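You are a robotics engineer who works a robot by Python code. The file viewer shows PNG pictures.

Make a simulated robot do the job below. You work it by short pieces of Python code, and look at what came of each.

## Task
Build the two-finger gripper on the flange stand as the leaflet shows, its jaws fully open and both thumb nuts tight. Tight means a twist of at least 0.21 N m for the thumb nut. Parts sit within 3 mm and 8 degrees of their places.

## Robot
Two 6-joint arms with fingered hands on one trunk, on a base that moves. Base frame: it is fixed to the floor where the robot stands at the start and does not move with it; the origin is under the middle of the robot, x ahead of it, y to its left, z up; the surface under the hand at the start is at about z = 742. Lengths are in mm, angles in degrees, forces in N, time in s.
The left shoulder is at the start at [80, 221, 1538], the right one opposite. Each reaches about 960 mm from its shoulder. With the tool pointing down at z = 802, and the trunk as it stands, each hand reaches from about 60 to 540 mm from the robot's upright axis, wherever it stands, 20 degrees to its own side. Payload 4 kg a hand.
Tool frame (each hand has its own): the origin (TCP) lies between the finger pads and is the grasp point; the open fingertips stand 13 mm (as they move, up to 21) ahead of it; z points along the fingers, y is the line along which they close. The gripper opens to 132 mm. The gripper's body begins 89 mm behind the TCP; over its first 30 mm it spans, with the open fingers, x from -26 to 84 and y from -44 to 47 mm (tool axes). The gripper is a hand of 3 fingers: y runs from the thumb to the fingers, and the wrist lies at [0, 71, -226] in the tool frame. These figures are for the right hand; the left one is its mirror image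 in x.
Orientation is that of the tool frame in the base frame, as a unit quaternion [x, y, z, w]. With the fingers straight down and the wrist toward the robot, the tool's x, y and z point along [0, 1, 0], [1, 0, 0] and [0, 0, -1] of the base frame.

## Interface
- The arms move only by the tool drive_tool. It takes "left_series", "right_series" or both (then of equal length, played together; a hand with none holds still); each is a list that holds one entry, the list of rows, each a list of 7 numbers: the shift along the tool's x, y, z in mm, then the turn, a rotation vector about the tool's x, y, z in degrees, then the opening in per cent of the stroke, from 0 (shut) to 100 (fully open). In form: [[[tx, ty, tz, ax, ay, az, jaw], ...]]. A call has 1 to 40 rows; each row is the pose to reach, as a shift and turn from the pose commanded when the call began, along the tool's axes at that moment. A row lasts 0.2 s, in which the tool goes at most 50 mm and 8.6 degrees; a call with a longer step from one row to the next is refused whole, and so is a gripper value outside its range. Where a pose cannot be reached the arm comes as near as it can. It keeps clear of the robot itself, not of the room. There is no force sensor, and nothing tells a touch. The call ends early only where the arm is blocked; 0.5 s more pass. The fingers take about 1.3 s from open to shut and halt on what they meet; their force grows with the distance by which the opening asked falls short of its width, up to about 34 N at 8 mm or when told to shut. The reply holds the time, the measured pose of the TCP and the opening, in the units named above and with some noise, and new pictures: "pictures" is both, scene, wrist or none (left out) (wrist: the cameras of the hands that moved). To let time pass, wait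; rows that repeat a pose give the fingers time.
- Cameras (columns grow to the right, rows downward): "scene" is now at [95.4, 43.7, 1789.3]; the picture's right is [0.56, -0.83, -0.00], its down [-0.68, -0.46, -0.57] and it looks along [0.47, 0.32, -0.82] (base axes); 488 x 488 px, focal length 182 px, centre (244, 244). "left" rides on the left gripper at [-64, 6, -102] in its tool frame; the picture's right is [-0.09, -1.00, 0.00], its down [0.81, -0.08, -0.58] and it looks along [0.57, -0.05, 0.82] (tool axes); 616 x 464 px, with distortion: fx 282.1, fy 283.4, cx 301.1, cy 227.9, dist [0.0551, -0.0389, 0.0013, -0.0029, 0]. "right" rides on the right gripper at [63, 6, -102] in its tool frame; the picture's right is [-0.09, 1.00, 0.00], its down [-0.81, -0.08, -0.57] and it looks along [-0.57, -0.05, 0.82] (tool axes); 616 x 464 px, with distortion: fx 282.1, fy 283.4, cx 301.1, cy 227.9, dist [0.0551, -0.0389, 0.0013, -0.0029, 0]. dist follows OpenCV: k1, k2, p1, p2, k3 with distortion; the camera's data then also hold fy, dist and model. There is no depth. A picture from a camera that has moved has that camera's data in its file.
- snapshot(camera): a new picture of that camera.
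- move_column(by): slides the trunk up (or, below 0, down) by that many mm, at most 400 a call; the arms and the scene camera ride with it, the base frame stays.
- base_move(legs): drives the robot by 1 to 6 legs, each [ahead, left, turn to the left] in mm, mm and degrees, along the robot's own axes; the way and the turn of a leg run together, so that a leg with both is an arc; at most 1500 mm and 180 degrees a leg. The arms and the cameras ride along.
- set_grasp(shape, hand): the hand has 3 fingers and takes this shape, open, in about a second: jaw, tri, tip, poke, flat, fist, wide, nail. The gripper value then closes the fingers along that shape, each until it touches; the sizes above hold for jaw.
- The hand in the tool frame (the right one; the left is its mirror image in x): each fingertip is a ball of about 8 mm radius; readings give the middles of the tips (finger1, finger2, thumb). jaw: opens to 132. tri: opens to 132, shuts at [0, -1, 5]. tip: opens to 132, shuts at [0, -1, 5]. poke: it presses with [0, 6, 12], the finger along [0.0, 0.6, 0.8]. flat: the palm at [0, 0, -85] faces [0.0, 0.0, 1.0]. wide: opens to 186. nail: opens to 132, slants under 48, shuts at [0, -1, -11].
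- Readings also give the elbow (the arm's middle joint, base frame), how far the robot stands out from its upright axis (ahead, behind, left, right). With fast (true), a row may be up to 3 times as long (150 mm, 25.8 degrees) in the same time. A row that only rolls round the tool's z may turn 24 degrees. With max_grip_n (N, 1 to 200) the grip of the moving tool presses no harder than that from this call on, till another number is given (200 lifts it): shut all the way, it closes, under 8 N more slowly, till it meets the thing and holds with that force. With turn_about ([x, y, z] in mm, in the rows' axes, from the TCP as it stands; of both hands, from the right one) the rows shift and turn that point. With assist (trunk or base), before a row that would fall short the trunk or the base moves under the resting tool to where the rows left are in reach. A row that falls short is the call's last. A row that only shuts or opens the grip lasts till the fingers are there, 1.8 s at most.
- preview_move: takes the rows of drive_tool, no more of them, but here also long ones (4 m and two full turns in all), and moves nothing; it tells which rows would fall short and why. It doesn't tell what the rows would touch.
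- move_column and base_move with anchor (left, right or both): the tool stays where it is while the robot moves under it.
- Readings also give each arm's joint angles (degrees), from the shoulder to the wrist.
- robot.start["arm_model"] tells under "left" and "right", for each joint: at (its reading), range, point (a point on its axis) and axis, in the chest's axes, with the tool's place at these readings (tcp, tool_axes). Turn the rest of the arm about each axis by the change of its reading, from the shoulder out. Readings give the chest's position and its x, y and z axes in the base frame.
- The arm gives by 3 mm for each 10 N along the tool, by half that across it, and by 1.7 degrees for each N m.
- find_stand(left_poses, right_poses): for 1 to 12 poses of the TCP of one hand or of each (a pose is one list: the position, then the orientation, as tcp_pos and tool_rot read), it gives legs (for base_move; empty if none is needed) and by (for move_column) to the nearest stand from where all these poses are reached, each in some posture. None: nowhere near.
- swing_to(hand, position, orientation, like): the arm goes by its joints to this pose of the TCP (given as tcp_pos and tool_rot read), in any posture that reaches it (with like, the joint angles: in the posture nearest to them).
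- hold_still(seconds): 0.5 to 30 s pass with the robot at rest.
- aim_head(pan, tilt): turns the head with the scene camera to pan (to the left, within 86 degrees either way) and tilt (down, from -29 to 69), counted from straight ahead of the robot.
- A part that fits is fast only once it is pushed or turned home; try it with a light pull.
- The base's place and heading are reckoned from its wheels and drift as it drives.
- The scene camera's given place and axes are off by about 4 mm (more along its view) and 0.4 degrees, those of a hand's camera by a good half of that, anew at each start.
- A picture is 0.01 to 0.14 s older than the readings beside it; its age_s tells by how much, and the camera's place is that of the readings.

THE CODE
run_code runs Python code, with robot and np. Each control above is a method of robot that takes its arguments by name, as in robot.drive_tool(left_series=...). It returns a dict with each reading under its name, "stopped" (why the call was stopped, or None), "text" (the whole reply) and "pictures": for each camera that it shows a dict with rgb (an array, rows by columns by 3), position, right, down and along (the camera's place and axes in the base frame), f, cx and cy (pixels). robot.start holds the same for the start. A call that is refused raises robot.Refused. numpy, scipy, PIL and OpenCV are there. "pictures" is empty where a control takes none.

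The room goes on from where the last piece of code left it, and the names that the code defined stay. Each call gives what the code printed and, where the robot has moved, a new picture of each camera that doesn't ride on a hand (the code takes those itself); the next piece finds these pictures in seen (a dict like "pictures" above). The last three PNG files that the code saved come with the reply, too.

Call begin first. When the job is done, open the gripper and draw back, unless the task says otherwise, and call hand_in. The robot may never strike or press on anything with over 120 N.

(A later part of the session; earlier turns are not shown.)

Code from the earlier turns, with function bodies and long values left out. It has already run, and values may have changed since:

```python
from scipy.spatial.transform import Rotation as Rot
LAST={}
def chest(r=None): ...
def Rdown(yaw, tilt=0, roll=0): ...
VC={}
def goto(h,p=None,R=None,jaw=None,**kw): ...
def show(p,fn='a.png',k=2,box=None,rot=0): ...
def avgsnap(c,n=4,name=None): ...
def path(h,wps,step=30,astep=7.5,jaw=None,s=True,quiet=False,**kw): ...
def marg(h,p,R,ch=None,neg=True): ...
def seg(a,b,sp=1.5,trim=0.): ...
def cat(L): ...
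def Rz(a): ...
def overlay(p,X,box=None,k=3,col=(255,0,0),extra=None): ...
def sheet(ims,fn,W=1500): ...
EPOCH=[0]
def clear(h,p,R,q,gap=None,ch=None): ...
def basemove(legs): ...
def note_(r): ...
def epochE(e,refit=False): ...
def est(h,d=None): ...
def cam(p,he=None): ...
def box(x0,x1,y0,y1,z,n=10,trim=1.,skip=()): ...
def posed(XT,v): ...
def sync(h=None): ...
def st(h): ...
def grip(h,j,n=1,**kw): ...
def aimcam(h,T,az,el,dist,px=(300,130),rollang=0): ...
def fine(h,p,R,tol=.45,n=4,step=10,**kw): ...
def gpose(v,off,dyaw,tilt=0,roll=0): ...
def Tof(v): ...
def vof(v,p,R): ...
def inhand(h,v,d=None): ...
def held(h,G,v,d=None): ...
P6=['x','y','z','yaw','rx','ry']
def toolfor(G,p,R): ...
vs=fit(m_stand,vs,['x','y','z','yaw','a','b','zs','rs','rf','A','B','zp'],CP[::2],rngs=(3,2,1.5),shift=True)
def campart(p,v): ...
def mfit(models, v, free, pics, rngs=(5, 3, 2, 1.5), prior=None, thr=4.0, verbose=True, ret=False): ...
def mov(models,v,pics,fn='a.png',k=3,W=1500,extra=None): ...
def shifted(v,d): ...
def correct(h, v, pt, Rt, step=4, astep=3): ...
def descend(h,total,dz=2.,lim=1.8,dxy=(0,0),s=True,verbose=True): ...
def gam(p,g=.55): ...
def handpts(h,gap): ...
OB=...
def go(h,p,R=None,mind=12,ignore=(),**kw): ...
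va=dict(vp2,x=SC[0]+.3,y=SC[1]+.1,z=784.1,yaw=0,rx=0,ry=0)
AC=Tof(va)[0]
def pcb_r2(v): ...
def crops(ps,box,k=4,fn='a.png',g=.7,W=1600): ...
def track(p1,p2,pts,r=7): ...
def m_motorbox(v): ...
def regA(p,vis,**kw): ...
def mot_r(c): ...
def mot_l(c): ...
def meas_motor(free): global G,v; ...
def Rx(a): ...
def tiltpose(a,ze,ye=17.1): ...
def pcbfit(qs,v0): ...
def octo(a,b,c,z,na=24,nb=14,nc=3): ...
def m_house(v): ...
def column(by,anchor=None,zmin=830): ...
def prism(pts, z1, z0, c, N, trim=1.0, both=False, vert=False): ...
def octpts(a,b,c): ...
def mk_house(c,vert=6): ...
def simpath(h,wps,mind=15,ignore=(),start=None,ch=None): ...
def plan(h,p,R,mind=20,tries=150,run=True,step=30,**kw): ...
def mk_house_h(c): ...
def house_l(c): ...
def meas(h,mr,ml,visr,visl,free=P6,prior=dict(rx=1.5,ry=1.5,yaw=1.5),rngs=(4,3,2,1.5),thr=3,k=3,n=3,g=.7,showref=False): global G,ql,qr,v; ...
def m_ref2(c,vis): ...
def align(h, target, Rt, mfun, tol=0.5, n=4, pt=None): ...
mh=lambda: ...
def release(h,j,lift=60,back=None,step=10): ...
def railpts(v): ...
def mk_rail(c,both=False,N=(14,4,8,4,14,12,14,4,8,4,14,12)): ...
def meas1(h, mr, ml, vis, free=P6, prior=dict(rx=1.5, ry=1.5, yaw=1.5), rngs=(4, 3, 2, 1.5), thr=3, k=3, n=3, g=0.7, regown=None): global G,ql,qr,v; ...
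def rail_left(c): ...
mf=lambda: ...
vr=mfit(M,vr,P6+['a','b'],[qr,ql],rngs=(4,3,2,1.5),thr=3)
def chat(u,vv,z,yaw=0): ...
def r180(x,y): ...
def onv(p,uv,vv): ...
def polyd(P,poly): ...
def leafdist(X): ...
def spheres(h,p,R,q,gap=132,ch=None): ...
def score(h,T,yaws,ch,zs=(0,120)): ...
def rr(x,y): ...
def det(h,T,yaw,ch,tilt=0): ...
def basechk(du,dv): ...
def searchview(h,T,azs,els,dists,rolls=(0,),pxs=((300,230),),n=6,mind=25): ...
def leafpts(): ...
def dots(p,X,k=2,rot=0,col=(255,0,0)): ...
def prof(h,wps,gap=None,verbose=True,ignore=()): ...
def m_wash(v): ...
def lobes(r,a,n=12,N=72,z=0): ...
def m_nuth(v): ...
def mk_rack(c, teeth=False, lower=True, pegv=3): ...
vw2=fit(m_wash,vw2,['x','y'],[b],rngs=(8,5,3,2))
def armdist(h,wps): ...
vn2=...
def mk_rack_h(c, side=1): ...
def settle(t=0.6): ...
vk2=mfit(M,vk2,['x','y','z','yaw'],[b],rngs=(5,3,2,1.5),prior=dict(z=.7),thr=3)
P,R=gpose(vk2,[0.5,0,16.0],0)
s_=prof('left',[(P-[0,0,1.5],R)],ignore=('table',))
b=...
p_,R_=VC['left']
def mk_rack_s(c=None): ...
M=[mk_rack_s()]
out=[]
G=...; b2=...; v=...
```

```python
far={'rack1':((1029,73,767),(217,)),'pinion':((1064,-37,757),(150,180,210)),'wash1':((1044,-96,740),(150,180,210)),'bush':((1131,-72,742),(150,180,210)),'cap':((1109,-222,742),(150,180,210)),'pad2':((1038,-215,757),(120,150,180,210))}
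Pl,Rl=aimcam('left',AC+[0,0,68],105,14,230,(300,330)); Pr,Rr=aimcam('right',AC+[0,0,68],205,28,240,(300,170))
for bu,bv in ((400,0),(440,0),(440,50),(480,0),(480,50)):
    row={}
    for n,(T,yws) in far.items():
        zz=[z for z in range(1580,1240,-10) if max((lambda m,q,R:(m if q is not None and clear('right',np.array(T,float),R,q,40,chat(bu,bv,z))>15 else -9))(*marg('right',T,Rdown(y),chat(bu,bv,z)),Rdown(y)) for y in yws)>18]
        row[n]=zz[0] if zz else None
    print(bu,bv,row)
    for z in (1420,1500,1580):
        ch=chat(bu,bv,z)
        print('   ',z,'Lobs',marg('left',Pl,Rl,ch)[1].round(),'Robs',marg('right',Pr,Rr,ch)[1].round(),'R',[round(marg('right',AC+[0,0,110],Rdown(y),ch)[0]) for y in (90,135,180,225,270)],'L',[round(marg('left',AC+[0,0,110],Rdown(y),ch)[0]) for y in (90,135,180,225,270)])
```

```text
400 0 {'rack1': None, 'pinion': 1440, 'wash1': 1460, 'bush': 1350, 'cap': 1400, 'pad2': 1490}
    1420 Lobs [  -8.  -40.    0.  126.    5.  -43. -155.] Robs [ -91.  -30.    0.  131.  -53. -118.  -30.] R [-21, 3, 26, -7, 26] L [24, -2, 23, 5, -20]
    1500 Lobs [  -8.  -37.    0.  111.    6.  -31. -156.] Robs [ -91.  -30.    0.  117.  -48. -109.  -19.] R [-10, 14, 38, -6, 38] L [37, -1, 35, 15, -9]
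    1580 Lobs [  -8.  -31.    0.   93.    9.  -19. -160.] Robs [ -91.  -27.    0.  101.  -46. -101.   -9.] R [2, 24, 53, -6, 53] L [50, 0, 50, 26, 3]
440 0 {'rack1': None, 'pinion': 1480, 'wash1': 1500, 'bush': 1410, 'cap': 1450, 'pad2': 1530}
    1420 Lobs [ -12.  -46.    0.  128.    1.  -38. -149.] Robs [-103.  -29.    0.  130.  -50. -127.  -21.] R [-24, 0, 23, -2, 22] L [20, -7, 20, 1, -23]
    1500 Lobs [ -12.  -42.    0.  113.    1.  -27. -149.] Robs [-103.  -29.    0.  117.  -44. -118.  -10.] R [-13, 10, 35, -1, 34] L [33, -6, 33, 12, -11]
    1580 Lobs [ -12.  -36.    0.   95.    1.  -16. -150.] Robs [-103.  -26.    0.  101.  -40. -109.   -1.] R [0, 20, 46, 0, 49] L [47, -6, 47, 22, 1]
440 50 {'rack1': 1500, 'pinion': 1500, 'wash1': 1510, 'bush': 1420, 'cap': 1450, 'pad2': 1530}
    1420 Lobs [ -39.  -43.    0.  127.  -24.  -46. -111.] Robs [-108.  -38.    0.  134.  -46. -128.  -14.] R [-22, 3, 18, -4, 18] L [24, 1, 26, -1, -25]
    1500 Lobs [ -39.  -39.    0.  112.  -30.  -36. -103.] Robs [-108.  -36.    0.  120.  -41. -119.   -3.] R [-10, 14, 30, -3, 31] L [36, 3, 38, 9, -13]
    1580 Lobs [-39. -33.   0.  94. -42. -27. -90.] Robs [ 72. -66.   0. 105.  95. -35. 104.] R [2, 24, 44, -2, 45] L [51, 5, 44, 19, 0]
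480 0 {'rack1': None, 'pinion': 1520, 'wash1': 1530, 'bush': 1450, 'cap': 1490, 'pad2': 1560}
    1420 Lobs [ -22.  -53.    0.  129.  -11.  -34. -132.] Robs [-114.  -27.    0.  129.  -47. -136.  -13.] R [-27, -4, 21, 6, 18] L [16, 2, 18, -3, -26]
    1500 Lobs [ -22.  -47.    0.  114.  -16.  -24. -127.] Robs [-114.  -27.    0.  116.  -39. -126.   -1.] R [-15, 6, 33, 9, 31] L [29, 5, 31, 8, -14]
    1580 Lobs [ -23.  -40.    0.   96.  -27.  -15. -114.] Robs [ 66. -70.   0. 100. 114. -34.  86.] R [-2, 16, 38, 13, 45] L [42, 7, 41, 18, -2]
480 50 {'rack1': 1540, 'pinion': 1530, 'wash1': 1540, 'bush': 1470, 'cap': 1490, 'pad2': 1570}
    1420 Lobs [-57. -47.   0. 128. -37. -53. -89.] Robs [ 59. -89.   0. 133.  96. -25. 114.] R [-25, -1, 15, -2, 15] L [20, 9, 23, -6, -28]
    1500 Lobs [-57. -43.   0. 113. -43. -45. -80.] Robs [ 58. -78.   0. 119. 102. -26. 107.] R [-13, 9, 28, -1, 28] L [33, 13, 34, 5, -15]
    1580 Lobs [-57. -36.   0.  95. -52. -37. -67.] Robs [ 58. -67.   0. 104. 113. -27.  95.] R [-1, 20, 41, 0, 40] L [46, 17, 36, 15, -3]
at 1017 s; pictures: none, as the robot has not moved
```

```python
GL=G; vL=dict(v)
w=[([1070,306,795],Rdown(14)),([1072,330,805],Rdown(40)),([1075,370,850],Rdown(70))]
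s_=prof('left',w,ignore=('table',)); assert s_>15
path('left',w,step=8,astep=4)
vk1=dict(vk2,x=1029,y=70,yaw=37,z=751)
grip('right',45)
w=[([1000,-100,950],Rdown(130)),([1020,0,880],Rdown(90)),([1029,60,830],Rdown(50)),([1029,70,765],Rdown(37))]
s_=prof('right',w,ignore=('table',)); d_=armdist('right',w); print(d_)
if s_>15 and d_>30:
    path('right',w[:3],step=20); settle(.6); a=cam(avgsnap('right',3)); show(gam(a,.9),'a.png',1.5)
    dots(a,posed(mk_rack(campart(a,vk1),True)(vk1),vk1)[0]).save('a.png')
```

```text
margin 7.6 leaflet 34 obst 318 j6 105 q [  12.   14.    0.   70.   34. -105.   60.]
left p [1075.56  371.28  850.51] err [0.56 1.28 0.51] [0.11 0.28 0.23] gap 10.2 q [  12   13    0   71   34 -105   61]
margin -0.1 leaflet 23 obst 166 j6 81 q [-26.  28.   0.  31.  -7. -99.  -9.]
149.21046080959172
at 1023 s; pictures: scene
```

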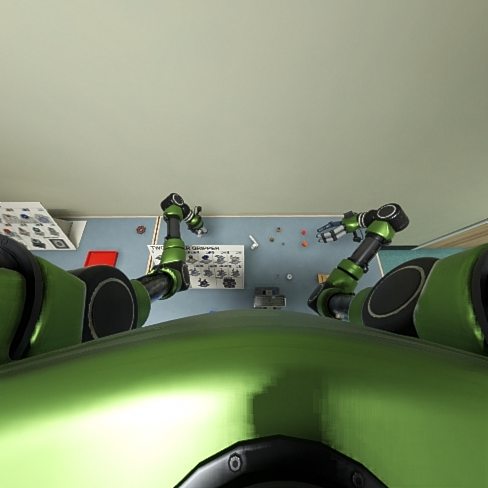

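```python
w=[([1000,-100,950],Rdown(135)),([1020,0,850],Rdown(105)),([1029,55,815],Rdown(75)),([1029,66,797],Rdown(40)),([1029,70,765],Rdown(37))]
s_=prof('right',w,ignore=('table',)); d_=armdist('right',w); print(d_)
if s_>15 and d_>30:
    path('right',w[:3],step=20); settle(.6); a0=cam(avgsnap('right',3)); path('right',w[3:4],step=10); settle(.6); a=cam(avgsnap('right',3))
    sheet([dots(q,posed(mk_rack(campart(q,vk1),True)(vk1),vk1)[0]).crop((300,150,950,750)) for q in (a0,a)],'a.png')
```

```text
margin 6.0 leaflet 30 obst 156 j6 79 q [-26.  28.   0.  31.  -7. -99.  -9.]
147.47973136067048
right p [1029.49   56.68  815.05] err [0.49 1.68 0.05] [-0.16 -0.16 -0.19] gap 59.1 q [ -30   14    0   63  -28 -106  -46]
right p [1027.85   64.7   797.01] err [-1.15 -1.3   0.01] [0.05 0.13 0.01] gap 59.1 q [ -26   21    0   50   -9 -110  -14]
at 1031 s; pictures: scene, a.png
```

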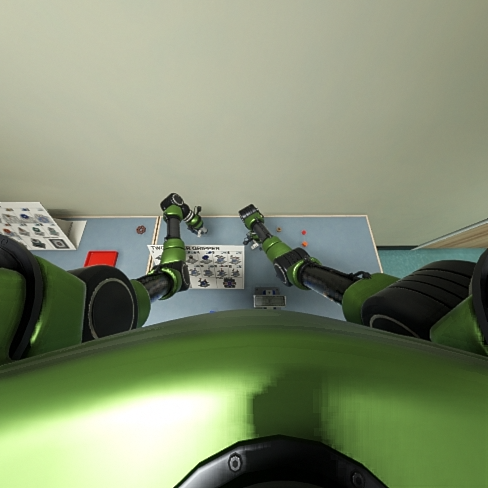

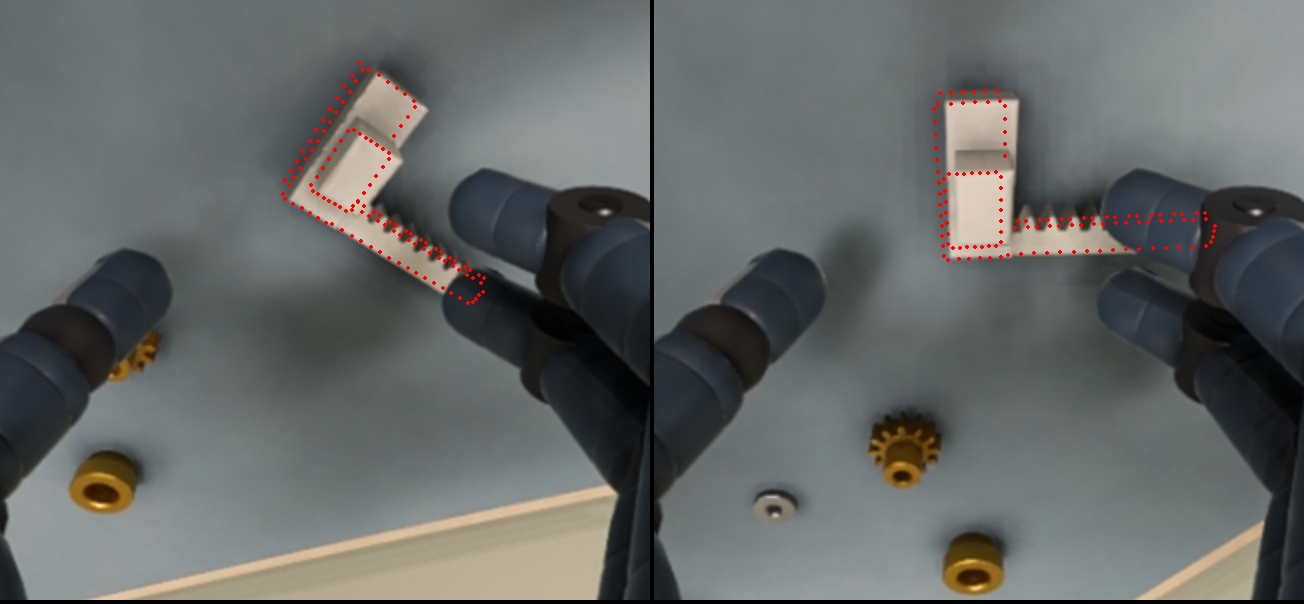

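```python
def mk_rack_o(c=None,bar=(12,38)):
    # edges seen from the side away from the bar
    def m(v):
        bx,by,px,py,ph,L,H,bw,bz=[v[k] for k in ('bx','by','px','py','ph','L','H','bw','bz')]
        o=[box(-px,px,-py,py,ph,6,2.),seg([-bx,by,0],[bx,by,0],-6,1.2),seg([-bx,by,-H],[bx,by,-H],-6,1.2),seg([-bx,by,0],[-bx,6,0],-7,1.2),seg([bx,by,0],[bx,12,0],-4,1.2),seg([-bx,-by,0],[bx,-by,0],-6,1.5)]
        if bar: o.append(seg([bar[0],-by,bz],[bar[1],-by,bz],-8))
        return cat(o)
    return m
vk1=shifted(vk1,Rz(37)@[3,-.5,0]); M=[mk_rack_o()]*2
vk1=mfit(M,vk1,['x','y','z','yaw'],[a0,a],rngs=(5,3,2,1.5),thr=3); mov(M,vk1,[a0,a],k=3,fn='b.png')
P,R=gpose(vk1,[0.5,0,16.0],0); grip('right',23)
goto('right',P+[0,0,14],R,step=8,quiet=True); fine('right',P,R,n=3)
a1=cam(avgsnap('right',2)); w_=mfit([mk_rack_o(bar=None)],vk1,['x','y'],[a1],rngs=(3,2,1.5),thr=3); off=inhand('right',w_)[0]; print(off)
crops([a1],(170,130,480,380),k=3,fn='a.png',g=.8)
```

```text
{'x': 1030.85, 'y': 71.91, 'z': 751.24, 'yaw': 35.08} [(55, 0.23, 0.91), (60, 0.44, 0.63)]
right at [1031.77   72.4   768.09] err [0.51 0.2  0.84] [ 0.41 -0.09  0.06] tries 3
{'x': 1030.43, 'y': 71.85} [(52, 0.37, 0.63)]
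[ 0.24 -1.5  16.84]
at 1037 s; pictures: scene, b.png, a.png
```

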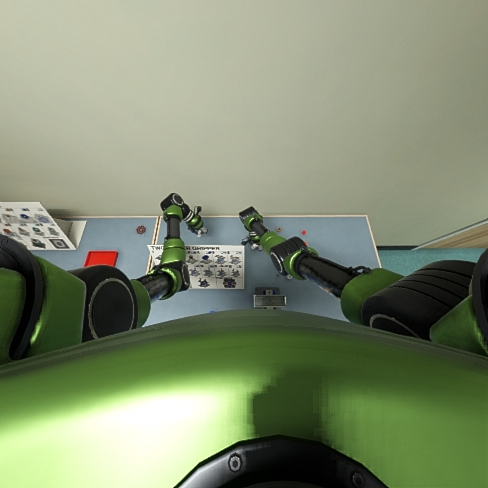

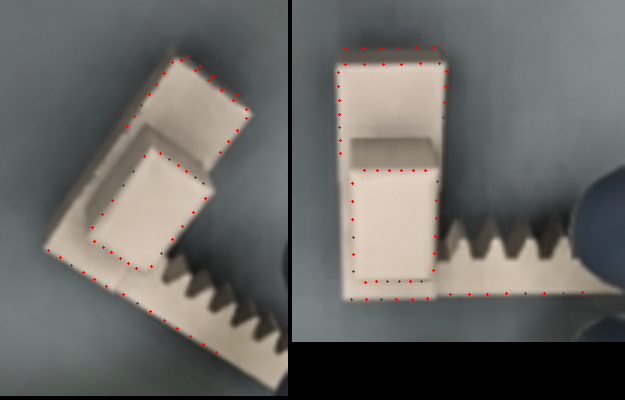

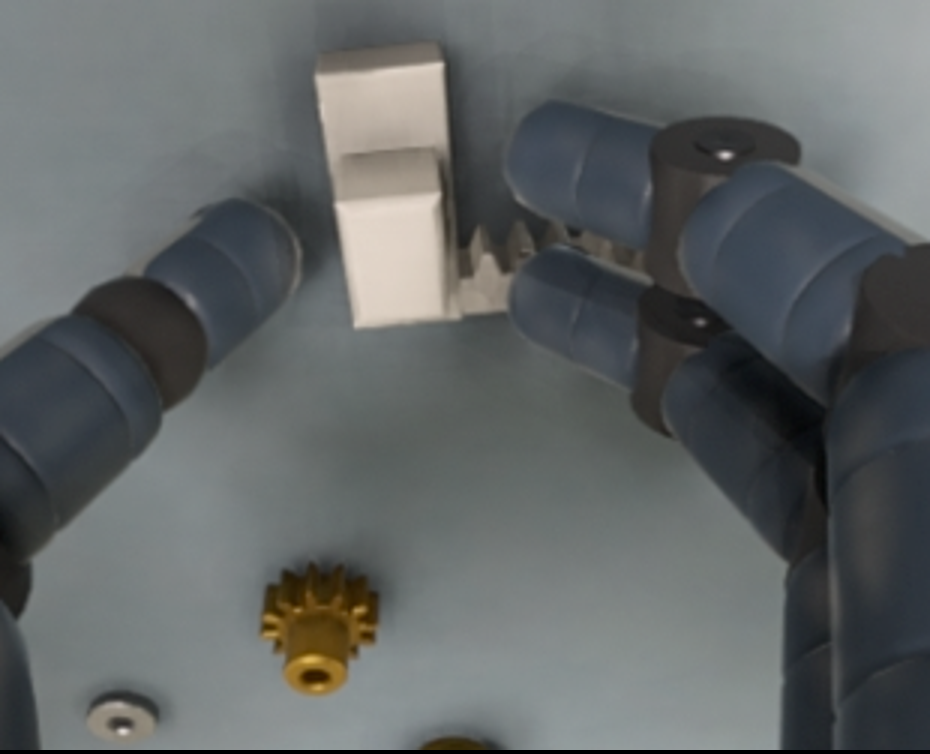

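```python
VC['right']=est('right'); goto('right',P+R@[0,-.6,.6],R,quiet=True); settle(.5); st('right')
print(grip('right',0,max_grip_n=10)); settle(.6)
p_,R_=VC['right']; goto('right',p_+[0,0,10],R_,s=False,step=5); settle(.6)
M=[mk_rack_o(bar=None)]; v=shifted(w_,[0,0,10])
for i in range(3):
    b2=cam(avgsnap('right',3)); v=mfit(M,v,P6,[b2],rngs=(5,3,2,1.5),prior=dict(z=1.,rx=2,ry=2),thr=3,verbose=False); G=inhand('right',v); print(G[0],Rot.from_matrix(G[1]).as_euler('xyz',degrees=True),LAST['right_finger_gap'],LAST['right_fingertips'])
    if i<2: settle(3)
overlay(gam(b2,.8),posed(M[0](v),v)[0],k=6).save('a.png'); GR=G; vR=dict(v)
```

```text
right p [1030.69   71.72  766.34] err [-0.08 -0.13 -0.31] [-0.16  0.02  0.02] gap 29.7 q [ -26   27    0   34   -6 -100   -8]
(9.7, array([[ 11.9,  13.1,   4.8],
       [-11.7,  12.6,   5.6],
       [  0.2, -13.4,   4.5]]))
right p [1029.57   72.08  775.65] err [-1.2   0.22 -0.99] [-0.2   0.01 -0.04] gap 9.7 q [ -26   25    0   39   -6 -104   -8]
[-0.01 -0.34 14.71] [179.12  -0.12  88.11] 9.7 [[12.3, 13.2, 6.4], [-11.7, 12.6, 5.6], [0.2, -13.4, 4.5]]
[ 0.02 -0.22 15.35] [179.78   0.23  88.4 ] 8.6 [[12.5, 12.8, 5.0], [-11.7, 12.6, 5.6], [0.2, -13.4, 4.5]]
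[ 0.05 -0.11 15.3 ] [179.81   0.64  88.13] 8.6 [[12.5, 12.8, 5.0], [-11.7, 12.6, 5.6], [0.2, -13.4, 4.5]]
at 1048 s; pictures: scene, a.png
```

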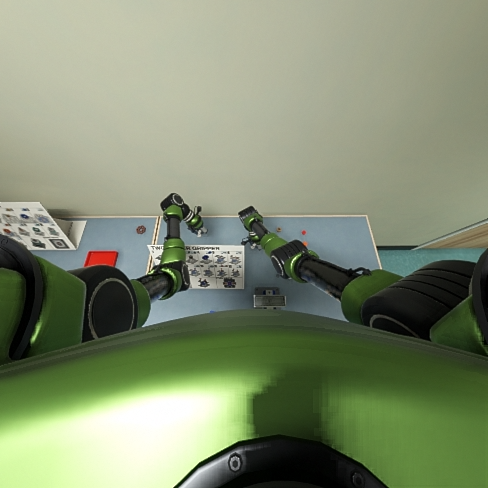

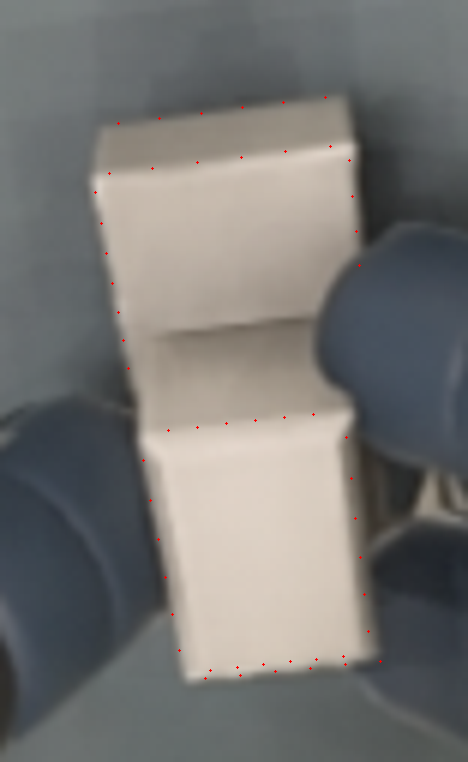

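```python
go('right',[1029,60,795],Rdown(37),ignore=('table',),step=8)
column(1584-chest()[0][2]); epochE(EPOCH[0],True)
for z in (835,850):
    w=[([1030,-20,z],Rdown(30)),([1030,-60,z],Rdown(-10)),([1020,-80,z],Rdown(-50)),([1000,-100,z+20],Rdown(-90)),([980,-120,940],Rdown(-95))]
    s_=prof('right',w)
    if s_>16: break
assert s_>16
path('right',w,step=12,astep=5)
w=[([1070,350,1000],Rdown(100)),([1050,330,1095],Rdown(115))]
s_=prof('left',w); assert s_>16
path('left',w,step=15,astep=5); print(LAST['left_finger_gap'],LAST['right_finger_gap'],basechk(-150,-95))
```

```text
right p [1028.13   57.93  793.77] err [-0.87 -2.07 -1.23] [-0.21  0.06 -0.32] gap 8.6 q [ -25   21    0   50   -8 -110  -12]
chest [ 573.93  120.46 1582.1 ] [-836.0, 4.0] epoch 14
left p [1075.99  371.96  925.43] err [0. 0. 0.] [-0.  0. -0.] gap 10.2 q [  12   13    0   71   34 -105   61]
right p [1028.33   57.87  869.29] err [0. 0. 0.] [-0. -0. -0.] gap 8.6 q [ -25   21    0   50   -8 -110  -12]
epoch 14 4 [ 569.64  119.56 1582.89]
margin 6.5 leaflet 24 obst 79 j6 85 q [ 15.  -7.   0.  96.  39. -96.  82.]
right p [ 980.44 -121.    938.19] err [ 0.44 -1.   -1.81] [ 0.32 -0.3   0.2 ] gap 9.5 q [ 16  -7   0  96  40 -96  81]
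margin 11.1 leaflet 57 obst 182 j6 97 q [  9.   2.   0. 113.  39. -99. 118.]
left p [1047.3   330.17 1094.97] err [-2.7   0.17 -0.03] [-0.02 -0.11  0.04] gap 10.3 q [  9   1   0 115  39 -99 119]
10.3 9.5 [np.float64(71.93246170742826), np.float64(134.32398038245464)]
at 1063 s; pictures: scene
```

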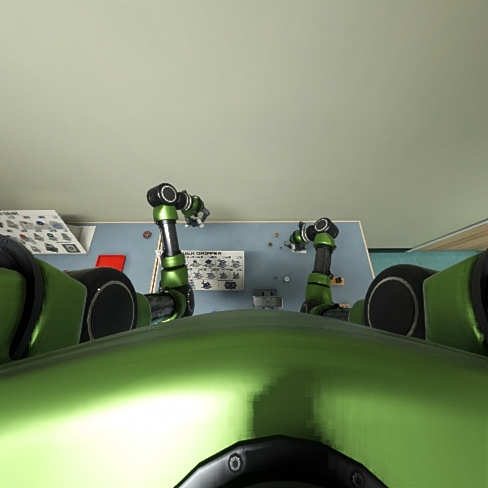

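```python
basemove([[-150,-95,0]]); epochE(EPOCH[0],True); print(chest()[0]); st('left'); st('right')
tp,tR=toolfor(GL,AC+[0,-61,56+55],Rz(90)); print(tp)
w=[([790,100,1070],Rdown(110)),([735,0,960],Rdown(95)),(tp,tR)]
s_=prof('left',w); d_=armdist('left',w); print(d_)
if s_>15 and d_>25:
    path('left',w,step=15,astep=5); settle(.6); b=cam(avgsnap('left',3)); a=cam(avgsnap('right',3))
    vr_=posed(mk_rail(campart(b,vr),True)(vr),vr)[0]
    dots(gam(b,.8),vr_).save('a.png'); dots(gam(a,.8),vr_).save('b.png')
```

```text
base None [419.21  30.34   0.  ] 27.8
epoch 16 3 [ 417.8    25.87 1582.63]
[ 421.4    26.35 1582.5 ]
left p [ 895.75  236.58 1094.56] err [0. 0. 0.] [-0.  0. -0.] gap 10.3 q [  8   1   0 115  39 -99 119]
right p [ 829.4  -214.3   937.91] err [0. 0. 0.] [-0.  0. -0.] gap 9.5 q [ 16  -7   0  96  40 -96  81]
[719.33 -50.46 910.3 ]
margin 16.6 leaflet 79 obst 55 j6 60 q [-46.  -8.   0.  93.  31. -60. 125.]
91.63984303483667
left p [720.27 -50.65 909.33] err [ 0.94 -0.19 -0.96] [-0.15 -0.04  0.14] gap 10.2 q [-46  -8   0  93  31 -60 126]
at 1073 s; pictures: scene, a.png, b.png
```

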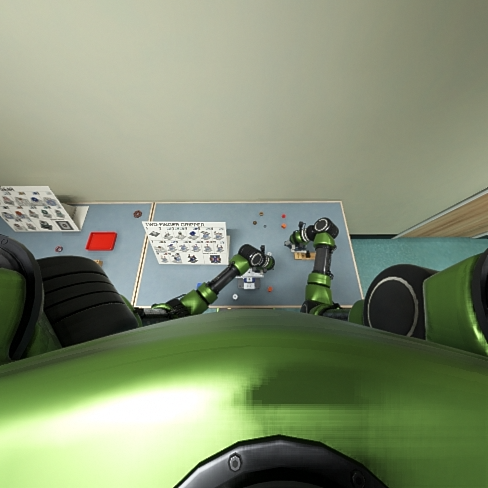

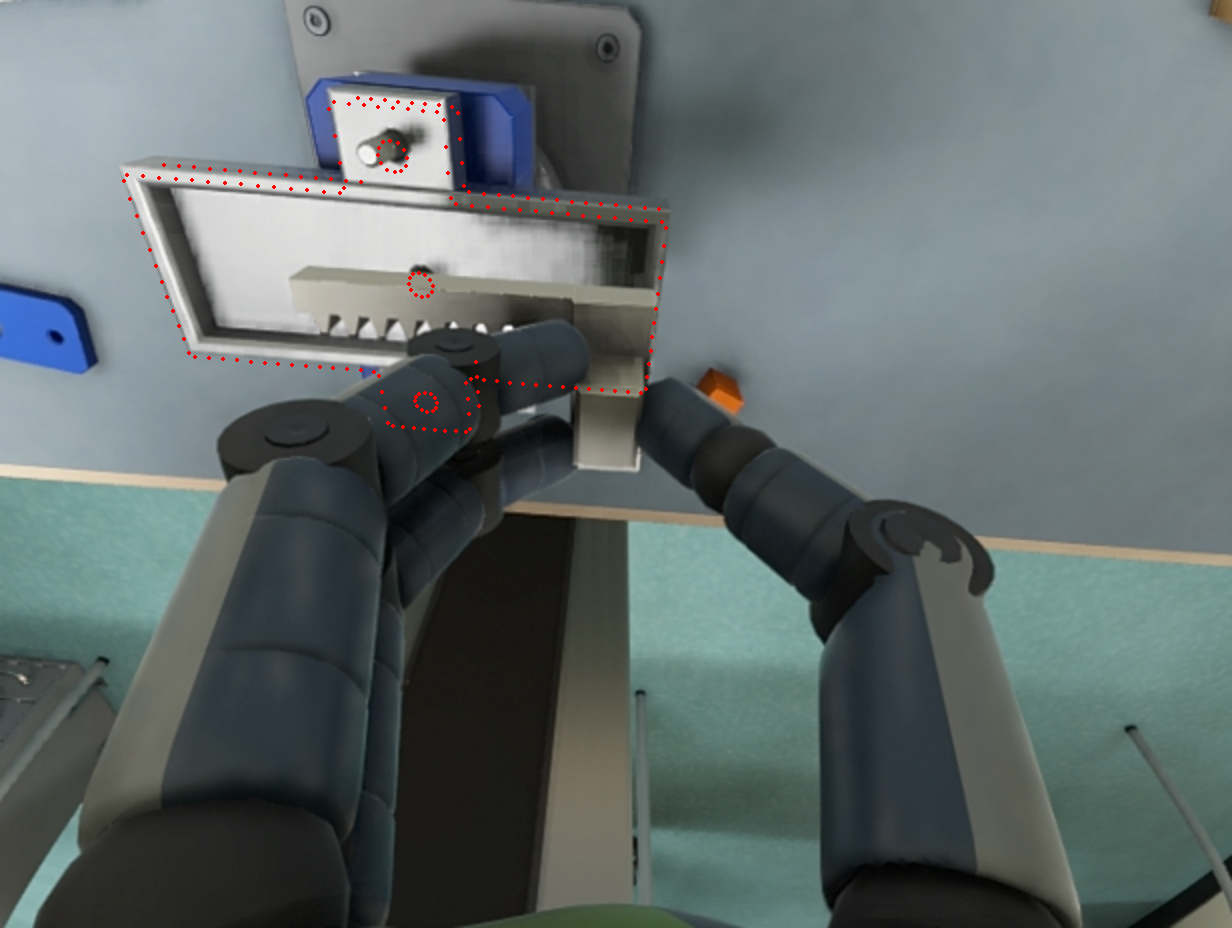

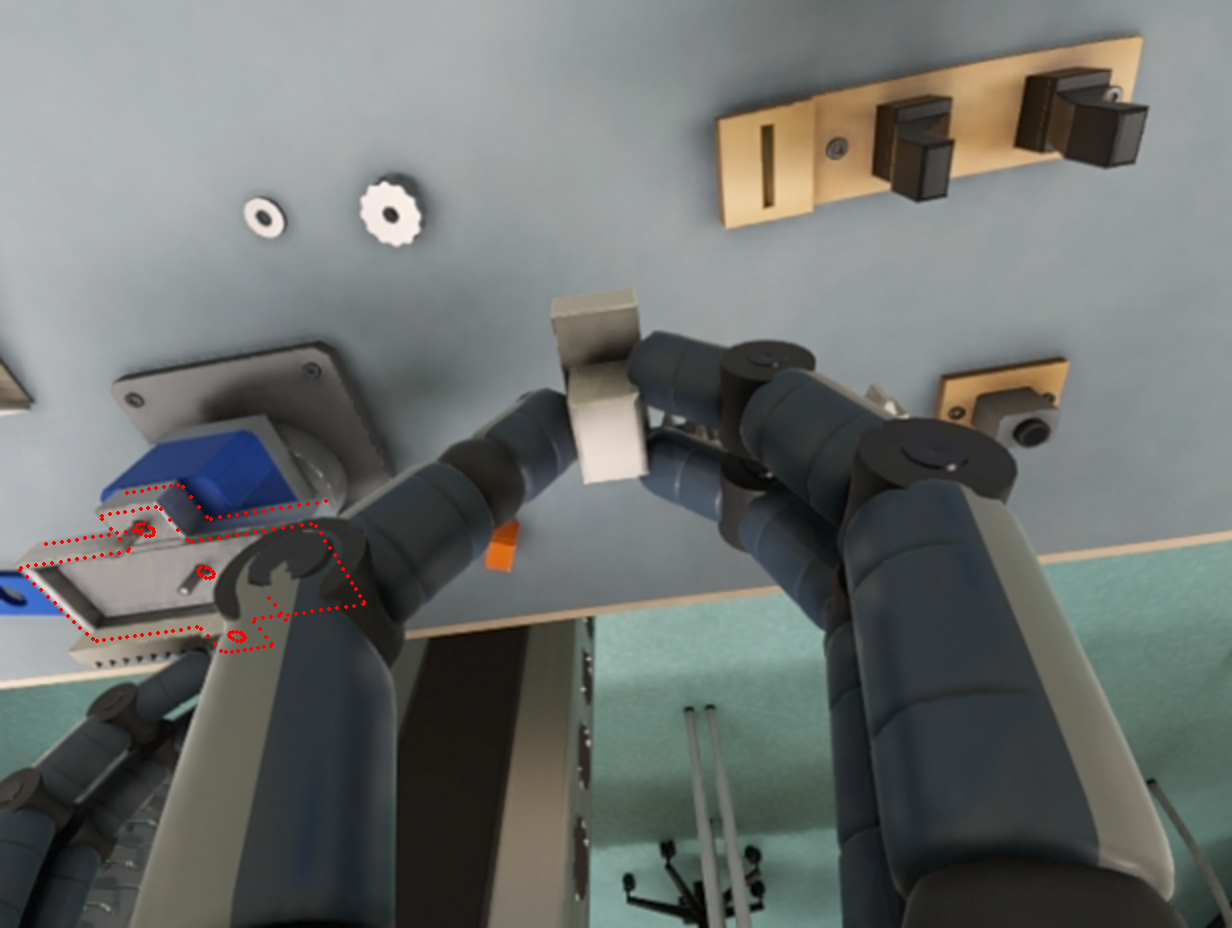

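```python
def hidden(p,X,boxes=(),pad=2.5,hands=('left','right')):
    o=np.array(p['position']); D=X-o; L=np.linalg.norm(D,axis=1); D=D/L[:,None]; hid=np.zeros(len(X),bool)
    for h in hands:
        S,r=handpts(h,p['rd'][h+'_finger_gap']); tp,tR=est(h,p['rd']); 
        if h==p['h']: k=S[:,2]>-95; S,r=S[k],r[k]+np.clip(-S[k,2]/25,0,3)
        if p['rd'][h+'_shape']=='nail': S=S+np.c_[0*r,0*r,-15*np.clip((S[:,2]+90)/70,0,1)]
        S=S@tR.T+tp-o; t=D@S.T; d2=(S**2).sum(1)[None]-t**2
        hid|=((d2<(r+pad)[None]**2)&(t>0)&(t<L[:,None])).any(1)
    for w,lo,hi in boxes:
        c,R=Tof(w); oo=R.T@(o-c); dd=D@R; lo=np.array(lo,float); hi=np.array(hi,float)
        with np.errstate(divide='ignore',invalid='ignore'): t1=(lo-oo)/dd; t2=(hi-oo)/dd
        ta=np.minimum(t1,t2).max(1); tb=np.maximum(t1,t2).min(1); hid|=(ta<tb)&(ta<L-3)&(tb>0)
    return hid
def masked(model,w,p,boxes=(),**kw):
    keep=~hidden(p,posed(model(w),w)[0],boxes,**kw)
    def m(v): X,T=model(v); return X[keep],T[keep]
    return m
def rackboxes(w,e=1.5): return [(w,(-9-e,-22-e,-10-e),(9+e,22+e,e)),(w,(-7-e,-10-e,0),(7+e,10+e,15+e)),(w,(0,-22-e,-10-e),(69+e,-10+e,-1.5+e))]
def mk_railref(c):
    def m(v):
        a,b,e,f,H,ai,bi=[v[k] for k in ('a','b','e','f','H','ai','bi')]; o=[]
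        for s in (1,-1):
            near=s*c[0]>a+8
            for t in (1,-1): o.append(seg([s*a,t*(f+(14 if near else 2)),0],[s*a,t*b,0],-12,1.5))
            if near:
                for t in (1,-1): o.append(seg([s*a,t*(f+14),-H],[s*a,t*b,-H],-8,1.5))
            o.append(seg([s*e,-f,0],[s*e,f,0],-7,1.5))
            for t in (1,-1): o.append(seg([s*a,t*f,0],[s*e,t*f,0],-5,2))
            o.append(seg([-a,s*b,0],[a,s*b,0],-12,1.5))
            if s*c[0]>ai+5: o.append(seg([s*ai,-bi,0],[s*ai,bi,0],-24,3))
            if s*c[0]<ai-15: o.append(seg([s*(ai-v['ch']),-bi,v['fz']],[s*(ai-v['ch']),bi,v['fz']],-24,6))
            if s*c[1]>bi+5: o.append(seg([-ai,s*bi,0],[ai,s*bi,0],-10,3))
            if s*c[1]<bi-15: o.append(seg([-ai,s*(bi-v['ch']),v['fz']],[ai,s*(bi-v['ch']),v['fz']],-10,4))
        return cat(o)
    return m
vr.update(ai=23.3,bi=71,ch=0.,a=27.58,b=75.7)
v=held('left',GL,vL); M=[mk_rack_s()]; v=mfit(M,v,P6,[b],rngs=(4,3,2,1.5),prior=dict(z=1,rx=2,ry=2),thr=3); GL=inhand('left',v); print(GL[0],Rot.from_matrix(GL[1]).as_euler('xyz',degrees=True))
vr2=shifted(vr,[3,0,0]); M=[masked(mk_railref(campart(q,vr2)),vr2,q,rackboxes(v)) for q in (b,a)]
vr2=mfit(M,vr2,['x','y','z','yaw'],[b,a],rngs=(5,3,2),thr=3)
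vr2=mfit(M,vr2,['x','y','z','yaw','ai','bi','ch'],[b,a],rngs=(2,1.5),thr=3)
mov(M,vr2,[gam(b,.8),gam(a,.8)],k=4,W=1800)
```

```text
{'x': 719.57, 'y': -51.5, 'z': 895.1, 'yaw': 91.44, 'rx': -1.48, 'ry': 0.59} [(86, 0.33, 0.71)]
[ 0.77 -0.96 14.89] [178.15  -2.37  87.58]
{'x': 720.43, 'y': 9.95, 'z': 839.99, 'yaw': 0.32} [(119, 0.33, 0.7), (103, 0.37, 0.7)]
{'x': 720.53, 'y': 9.91, 'z': 840.09, 'yaw': 0.38, 'ai': 23.0, 'bi': 71.13, 'ch': 0.29} [(118, 0.23, 0.84), (103, 0.39, 0.69)]
at 1073 s; pictures: a.png
```

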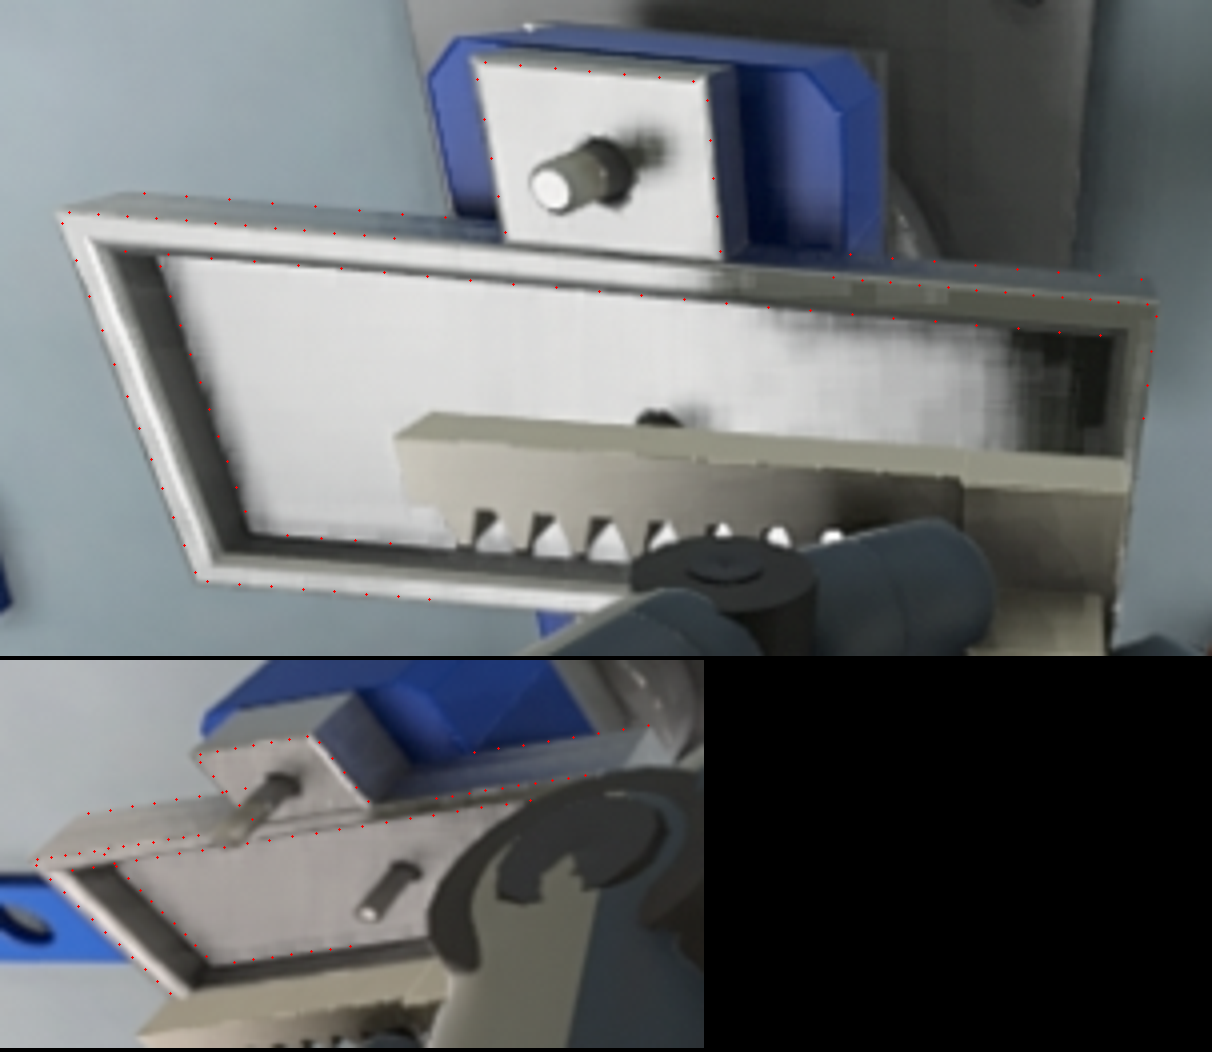

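```python
def shiftworld(d):
    global AC,va,vs,vr,vw2,vn2
    d=np.array(d,float); AC=AC+d; va=shifted(va,d); vs=shifted(vs,d); vw2=shifted(vw2,d); vn2=shifted(vn2,d)
    for k,o in OB.items(): OB[k]=(o[0]+d[0],o[1]+d[0],o[2]+d[1],o[3]+d[1],o[4])
d=Tof(vr2)[0]-Tof(vr)[0]; d[2]=0; shiftworld(d); va['yaw']+=.13; vr=dict(vr2); print(AC)
def regR(p,boxes=(),free=('x','y','z','yaw'),prior=dict(x=.8,y=.8,z=.4,yaw=.4),model=None,ref=None):
    # tie a picture to the rail: gives the picture with its camera moved to fit
    ref=ref or vr; m=masked(model or mk_railref(campart(p,ref)),ref,p,boxes)
    w=mfit([m],ref,list(free),[p],rngs=(3,2,1.5),prior={k:prior[k] for k in free},thr=3,verbose=False)
    c1,R1=Tof(w); c0,R0=Tof(ref); dR=R0@R1.T; q=dict(p); q['position']=c0+dR@(p['position']-c1)
    for k in ('right','down','along'): q[k]=dR@p[k]
    q['fix']=(c0,c1,dR); q['shift']=c0-c1; q['refm']=m; print('reg',p['h'],c0-c1,round(ref['yaw']-w['yaw'],2),len(m(ref)[0])); return q
def fixv(q,w,inv=False):
    c0,c1,dR=q['fix']; c,R=Tof(w)
    return vof(w,c1+dR.T@(c-c0),dR.T@R) if inv else vof(w,c0+dR@(c-c1),dR@R)
def relR(w): c0,R0=Tof(vr); return R0.T@(Tof(w)[0]-c0)
def measrack(h,mk,extra=(),k=3):
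    global v,G,q_
    p=cam(avgsnap(h,3)); w=held(h,G,v); w=mfit([mk],w,P6,[p],rngs=(3,2,1.5),prior=dict(z=.7,rx=1.5,ry=1.5),thr=3,verbose=False); G=inhand(h,w)
    q_=regR(p,rackboxes(w)+list(extra)); v=fixv(q_,w)
    print('block top rel rail',relR(v),'yaw',round(v['yaw']-vr['yaw'],2),'rx',round(v['rx'],2),'ry',round(v['ry'],2))
    overlay(gam(q_,.7),np.r_[posed(mk(v),v)[0],posed(q_['refm'](vr),vr)[0]],k=k).save('a.png')
def alignR(h,rel,yaw,mfun,tol=.4,n=4,atol=.6):
    c0,R0=Tof(vr); pt=c0+R0@np.array(rel,float); Rt=R0@Rz(yaw)
    for i in range(n):
        correct(h,v,pt,Rt); mfun(); c,R=Tof(v); e=c-pt; a=np.degrees(Rot.from_matrix(R@Rt.T).magnitude())
        if np.hypot(*e[:2])<tol and a<atol: break
    print('aligned',e,a.round(2))
G=GL; v=held('left',G,vL); mf=lambda: measrack('left',mk_rack_s())
mf(); alignR('left',[0,-59.5,30],90.3,mf,n=1); alignR('left',[0,-59.5,13],90.3,mf)
```

```text
[721.02   9.65 784.1 ]
reg left [0.03 0.03 0.02] -0.02 118
block top rel rail [ -1.12 -61.48  55.1 ] yaw 91.06 rx -1.9 ry 0.73
reg left [0.22 0.01 0.17] -0.01 119
block top rel rail [ -0.52 -60.34  30.66] yaw 90.03 rx -0.39 ry -0.34
aligned [-0.52 -0.84  0.65] 0.53
reg left [0.22 0.4  0.08] -0.02 113
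block top rel rail [ -0.73 -58.98  13.78] yaw 89.92 rx -0.5 ry 0.33
reg left [ 0.84 -0.22  0.29] -0.0 113
block top rel rail [  0.51 -58.75  12.07] yaw 90.31 rx -0.53 ry 0.22
reg left [0.48 0.08 0.19] 0.04 114
block top rel rail [ -0.65 -59.79  13.28] yaw 90.39 rx -0.16 ry 0.24
reg left [0.3  0.01 0.14] -0.01 113
block top rel rail [ -0.04 -59.02  12.74] yaw 90.6 rx 0.07 ry -0.12
aligned [-0.04  0.48 -0.26] 0.44
at 1081 s; pictures: scene, a.png
```

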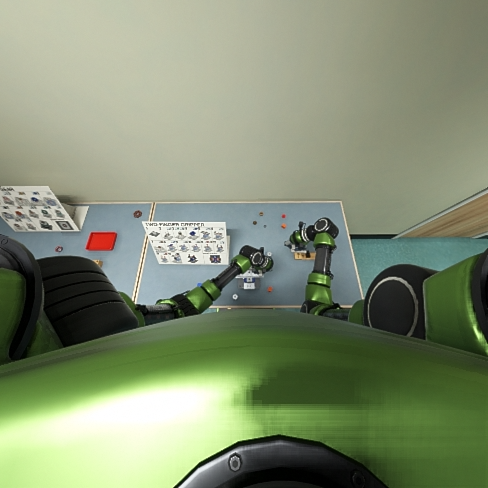

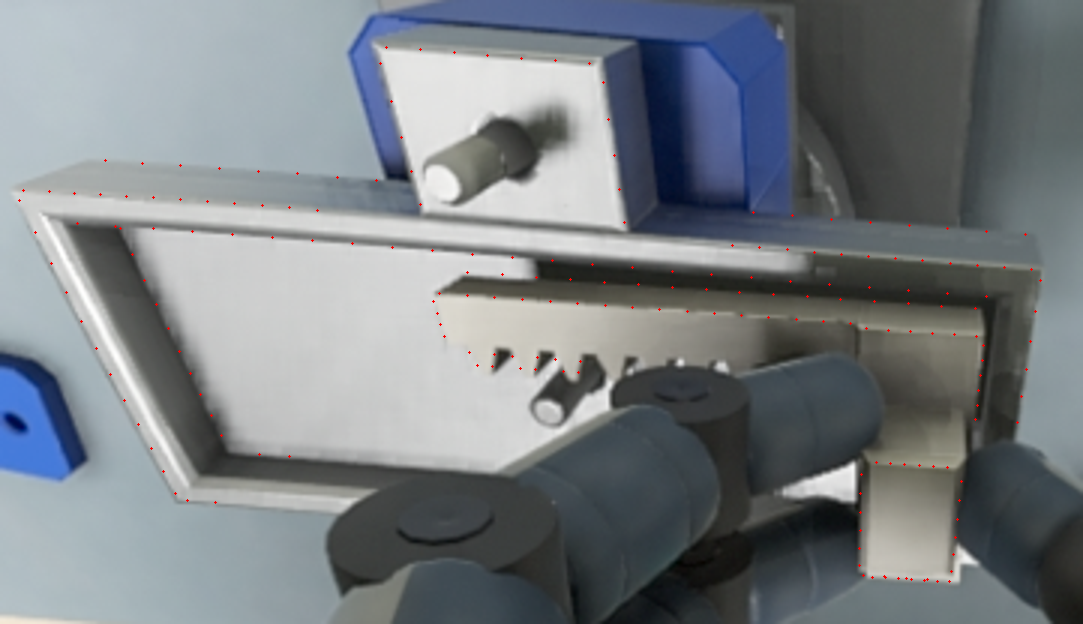

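```python
ok=descend('left',7,1.5,1.5); mf()
if ok and relR(v)[2]<7.5:
    ok=descend('left',relR(v)[2]+.5,1.5,1.3,s=False); mf()
```

```text
down 1.5 z 865.93 err [-1.36  0.37 -0.2 ] [-0.01  0.02  0.  ] 10.0
down 3.0 z 864.86 err [-0.71 -0.44  0.22] [-0.04  0.04  0.06] 10.0
down 4.5 z 863.09 err [ 0.22  0.67 -0.04] [0.02 0.01 0.01] 10.0
down 6.0 z 861.44 err [ 0.27 -0.26 -0.2 ] [0.01 0.03 0.02] 10.0
down 7.0 z 860.31 err [-0.48 -0.6  -0.32] [-0.02  0.05 -0.03] 10.0
reg left [0.91 0.09 0.33] 0.16 112
block top rel rail [  0.47 -59.15   5.96] yaw 91.03 rx -0.32 ry 1.19
down 1.5 z 859.74 err [-0.09 -0.77  0.61] [0.   0.05 0.03] 10.0
down 3.0 z 857.52 err [-0.56 -1.01 -0.12] [0.01 0.   0.01] 10.0
down 4.5 z 856.98 err [-0.12 -1.24  0.84] [ 0.02 -0.06 -0.01] 10.0
down 6.0 z 855.37 err [-0.49 -1.24  0.74] [-0.06 -0.1  -0.04] 10.4
down 6.5 z 855.37 err [-0.49 -1.24  1.2 ] [-0.06 -0.1  -0.04] 10.4
reg left [ 0.66 -0.08 -0.35] -0.56 115
block top rel rail [ -0.23 -60.6    0.58] yaw 91.92 rx 0.91 ry 1.33
at 1092 s; pictures: scene, a.png
```

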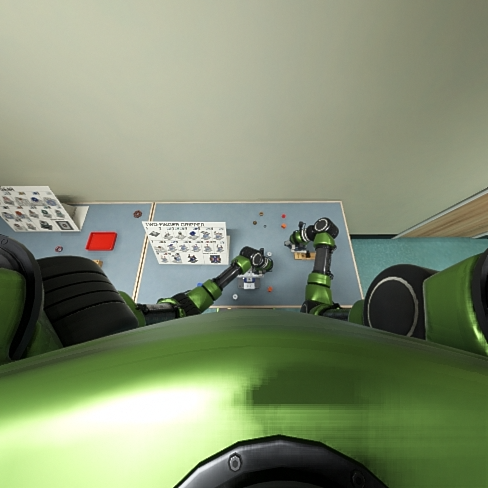

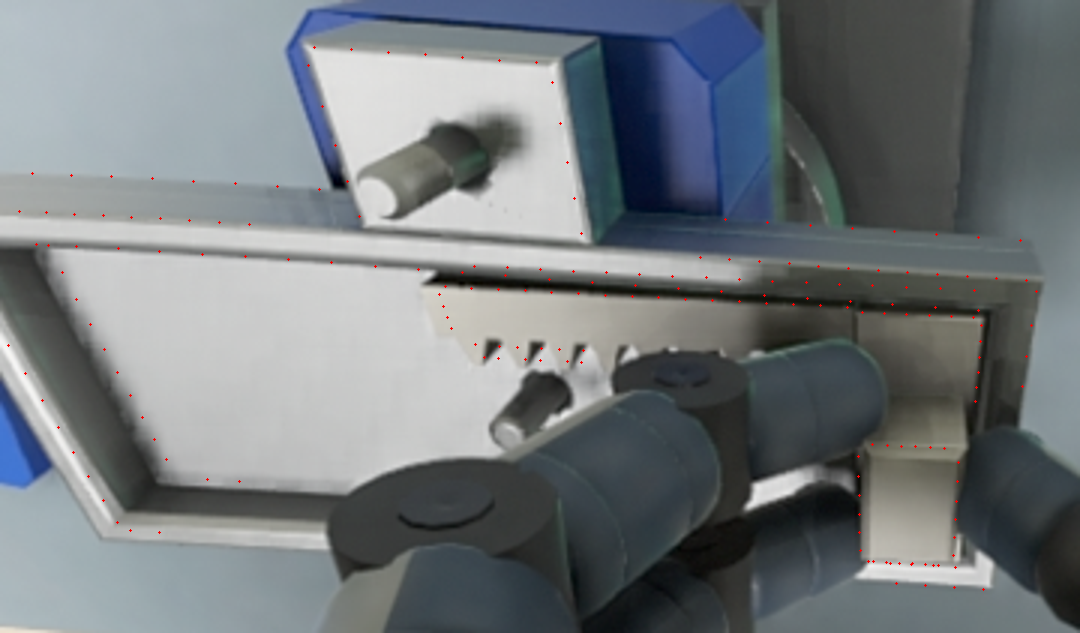

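```python
p_,R_=VC['left']; goto('left',p_+[0,0,2.2],R_,s=False,step=1); settle(.6); st('left')
G=GL; mf()
```

```text
left p [722.27 -49.42 856.42] err [-0.04 -0.5   0.04] [-0.03 -0.1   0.  ] gap 10.4 q [-45  -4   0  80  34 -55 120]
left p [722.27 -49.42 856.42] err [-0.04 -0.5   0.04] [-0.03 -0.1   0.  ] gap 10.5 q [-45  -4   0  80  34 -55 120]
reg left [ 0.18 -0.01  0.07] -0.26 115
block top rel rail [ -0.06 -59.22   1.64] yaw 90.86 rx 0.7 ry -0.75
at 1094 s; pictures: scene, a.png
```

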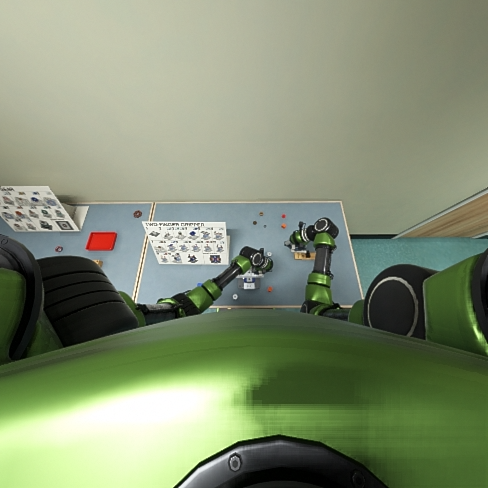

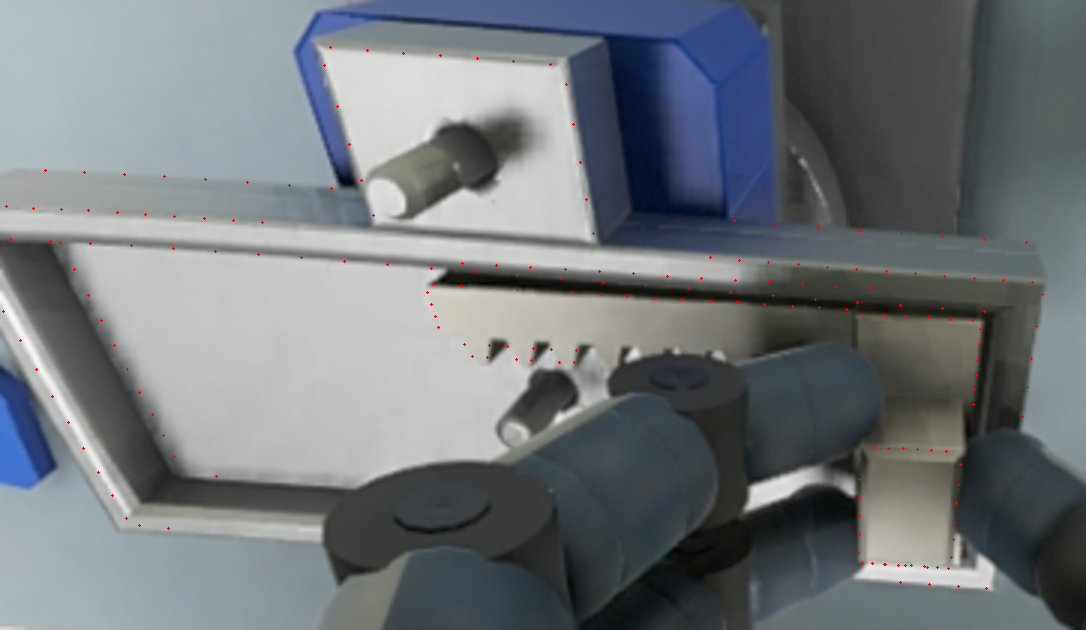

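```python
sync('left'); p_,R_=VC['left']; goto('left',p_+[0,-3.0,-.2],R_,s=False,step=1); settle(.6); st('left'); mf()
release('left',20,45,back=0)
def fitrack(w,p,free=('x','y','z','yaw','rx','ry'),extra=()):
    def m0(v):
        bx,by,px,py,ph,L,H,bw,bz=[v[k] for k in ('bx','by','px','py','ph','L','H','bw','bz')]
        o=[box(-px,px,-py,py,ph,6,2.),seg([L,-by+2,bz],[L,-by+bw,bz],-4,1.),seg([-bx,-by+2,0],[-bx,by-2,0],-10),seg([bx,-8,0],[bx,by-2,0],-8)]
        for i in range(9):
            x=v['t0']+i*v['tp']; y=-by+bw
            for s_ in (1,-1): o.append(seg([x+s_*v['tw'],y,bz],[x+s_*v['tt'],y+v['th'],bz],-2,1.2))
        return cat(o)
    m=masked(m0,w,p,[(w,(-7.5,-10.5,0),(7.5,10.5,14.5))]+list(extra)); w=mfit([m],w,list(free),[p],rngs=(3,2,1.5),prior={k:s for k,s in dict(z=.5,rx=.7,ry=.7).items() if k in free},thr=3,verbose=False)
    print('rack rel',relR(w),'yaw',round(w['yaw']-vr['yaw'],2),'rx',round(w['rx'],2),'ry',round(w['ry'],2)); return w,m
b=regR(cam(avgsnap('left',3)),rackboxes(v)); vRr=dict(v,z=840.6,rx=0,ry=0); vRr,m=fitrack(vRr,b); overlay(gam(b,.7),np.r_[posed(m(vRr),vRr)[0],posed(b['refm'](vr),vr)[0]],k=4).save('b.png')
```

```text
left p [722.59 -51.82 855.96] err [ 0.32  0.61 -0.25] [0.03 0.12 0.01] gap 10.5 q [-45  -4   0  80  34 -55 120]
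left p [722.61 -51.78 855.96] err [ 0.34  0.64 -0.26] [0.03 0.12 0.01] gap 10.5 q [-45  -4   0  80  34 -55 120]
reg left [ 0.65  0.33 -0.01] -0.53 117
block top rel rail [  0.37 -61.15   1.41] yaw 90.91 rx 1.7 ry -0.92
left p [722.12 -53.2  901.75] err [-0.14 -0.78  0.53] [-0.01  0.15  0.02] gap 26.9 q [-46  -6   0  90  32 -62 125]
reg left [0.53 0.21 0.22] -0.04 131
rack rel [  0.82 -61.17   0.73] yaw 90.63 rx -0.2 ry -0.4
at 1100 s; pictures: scene, a.png, b.png
```

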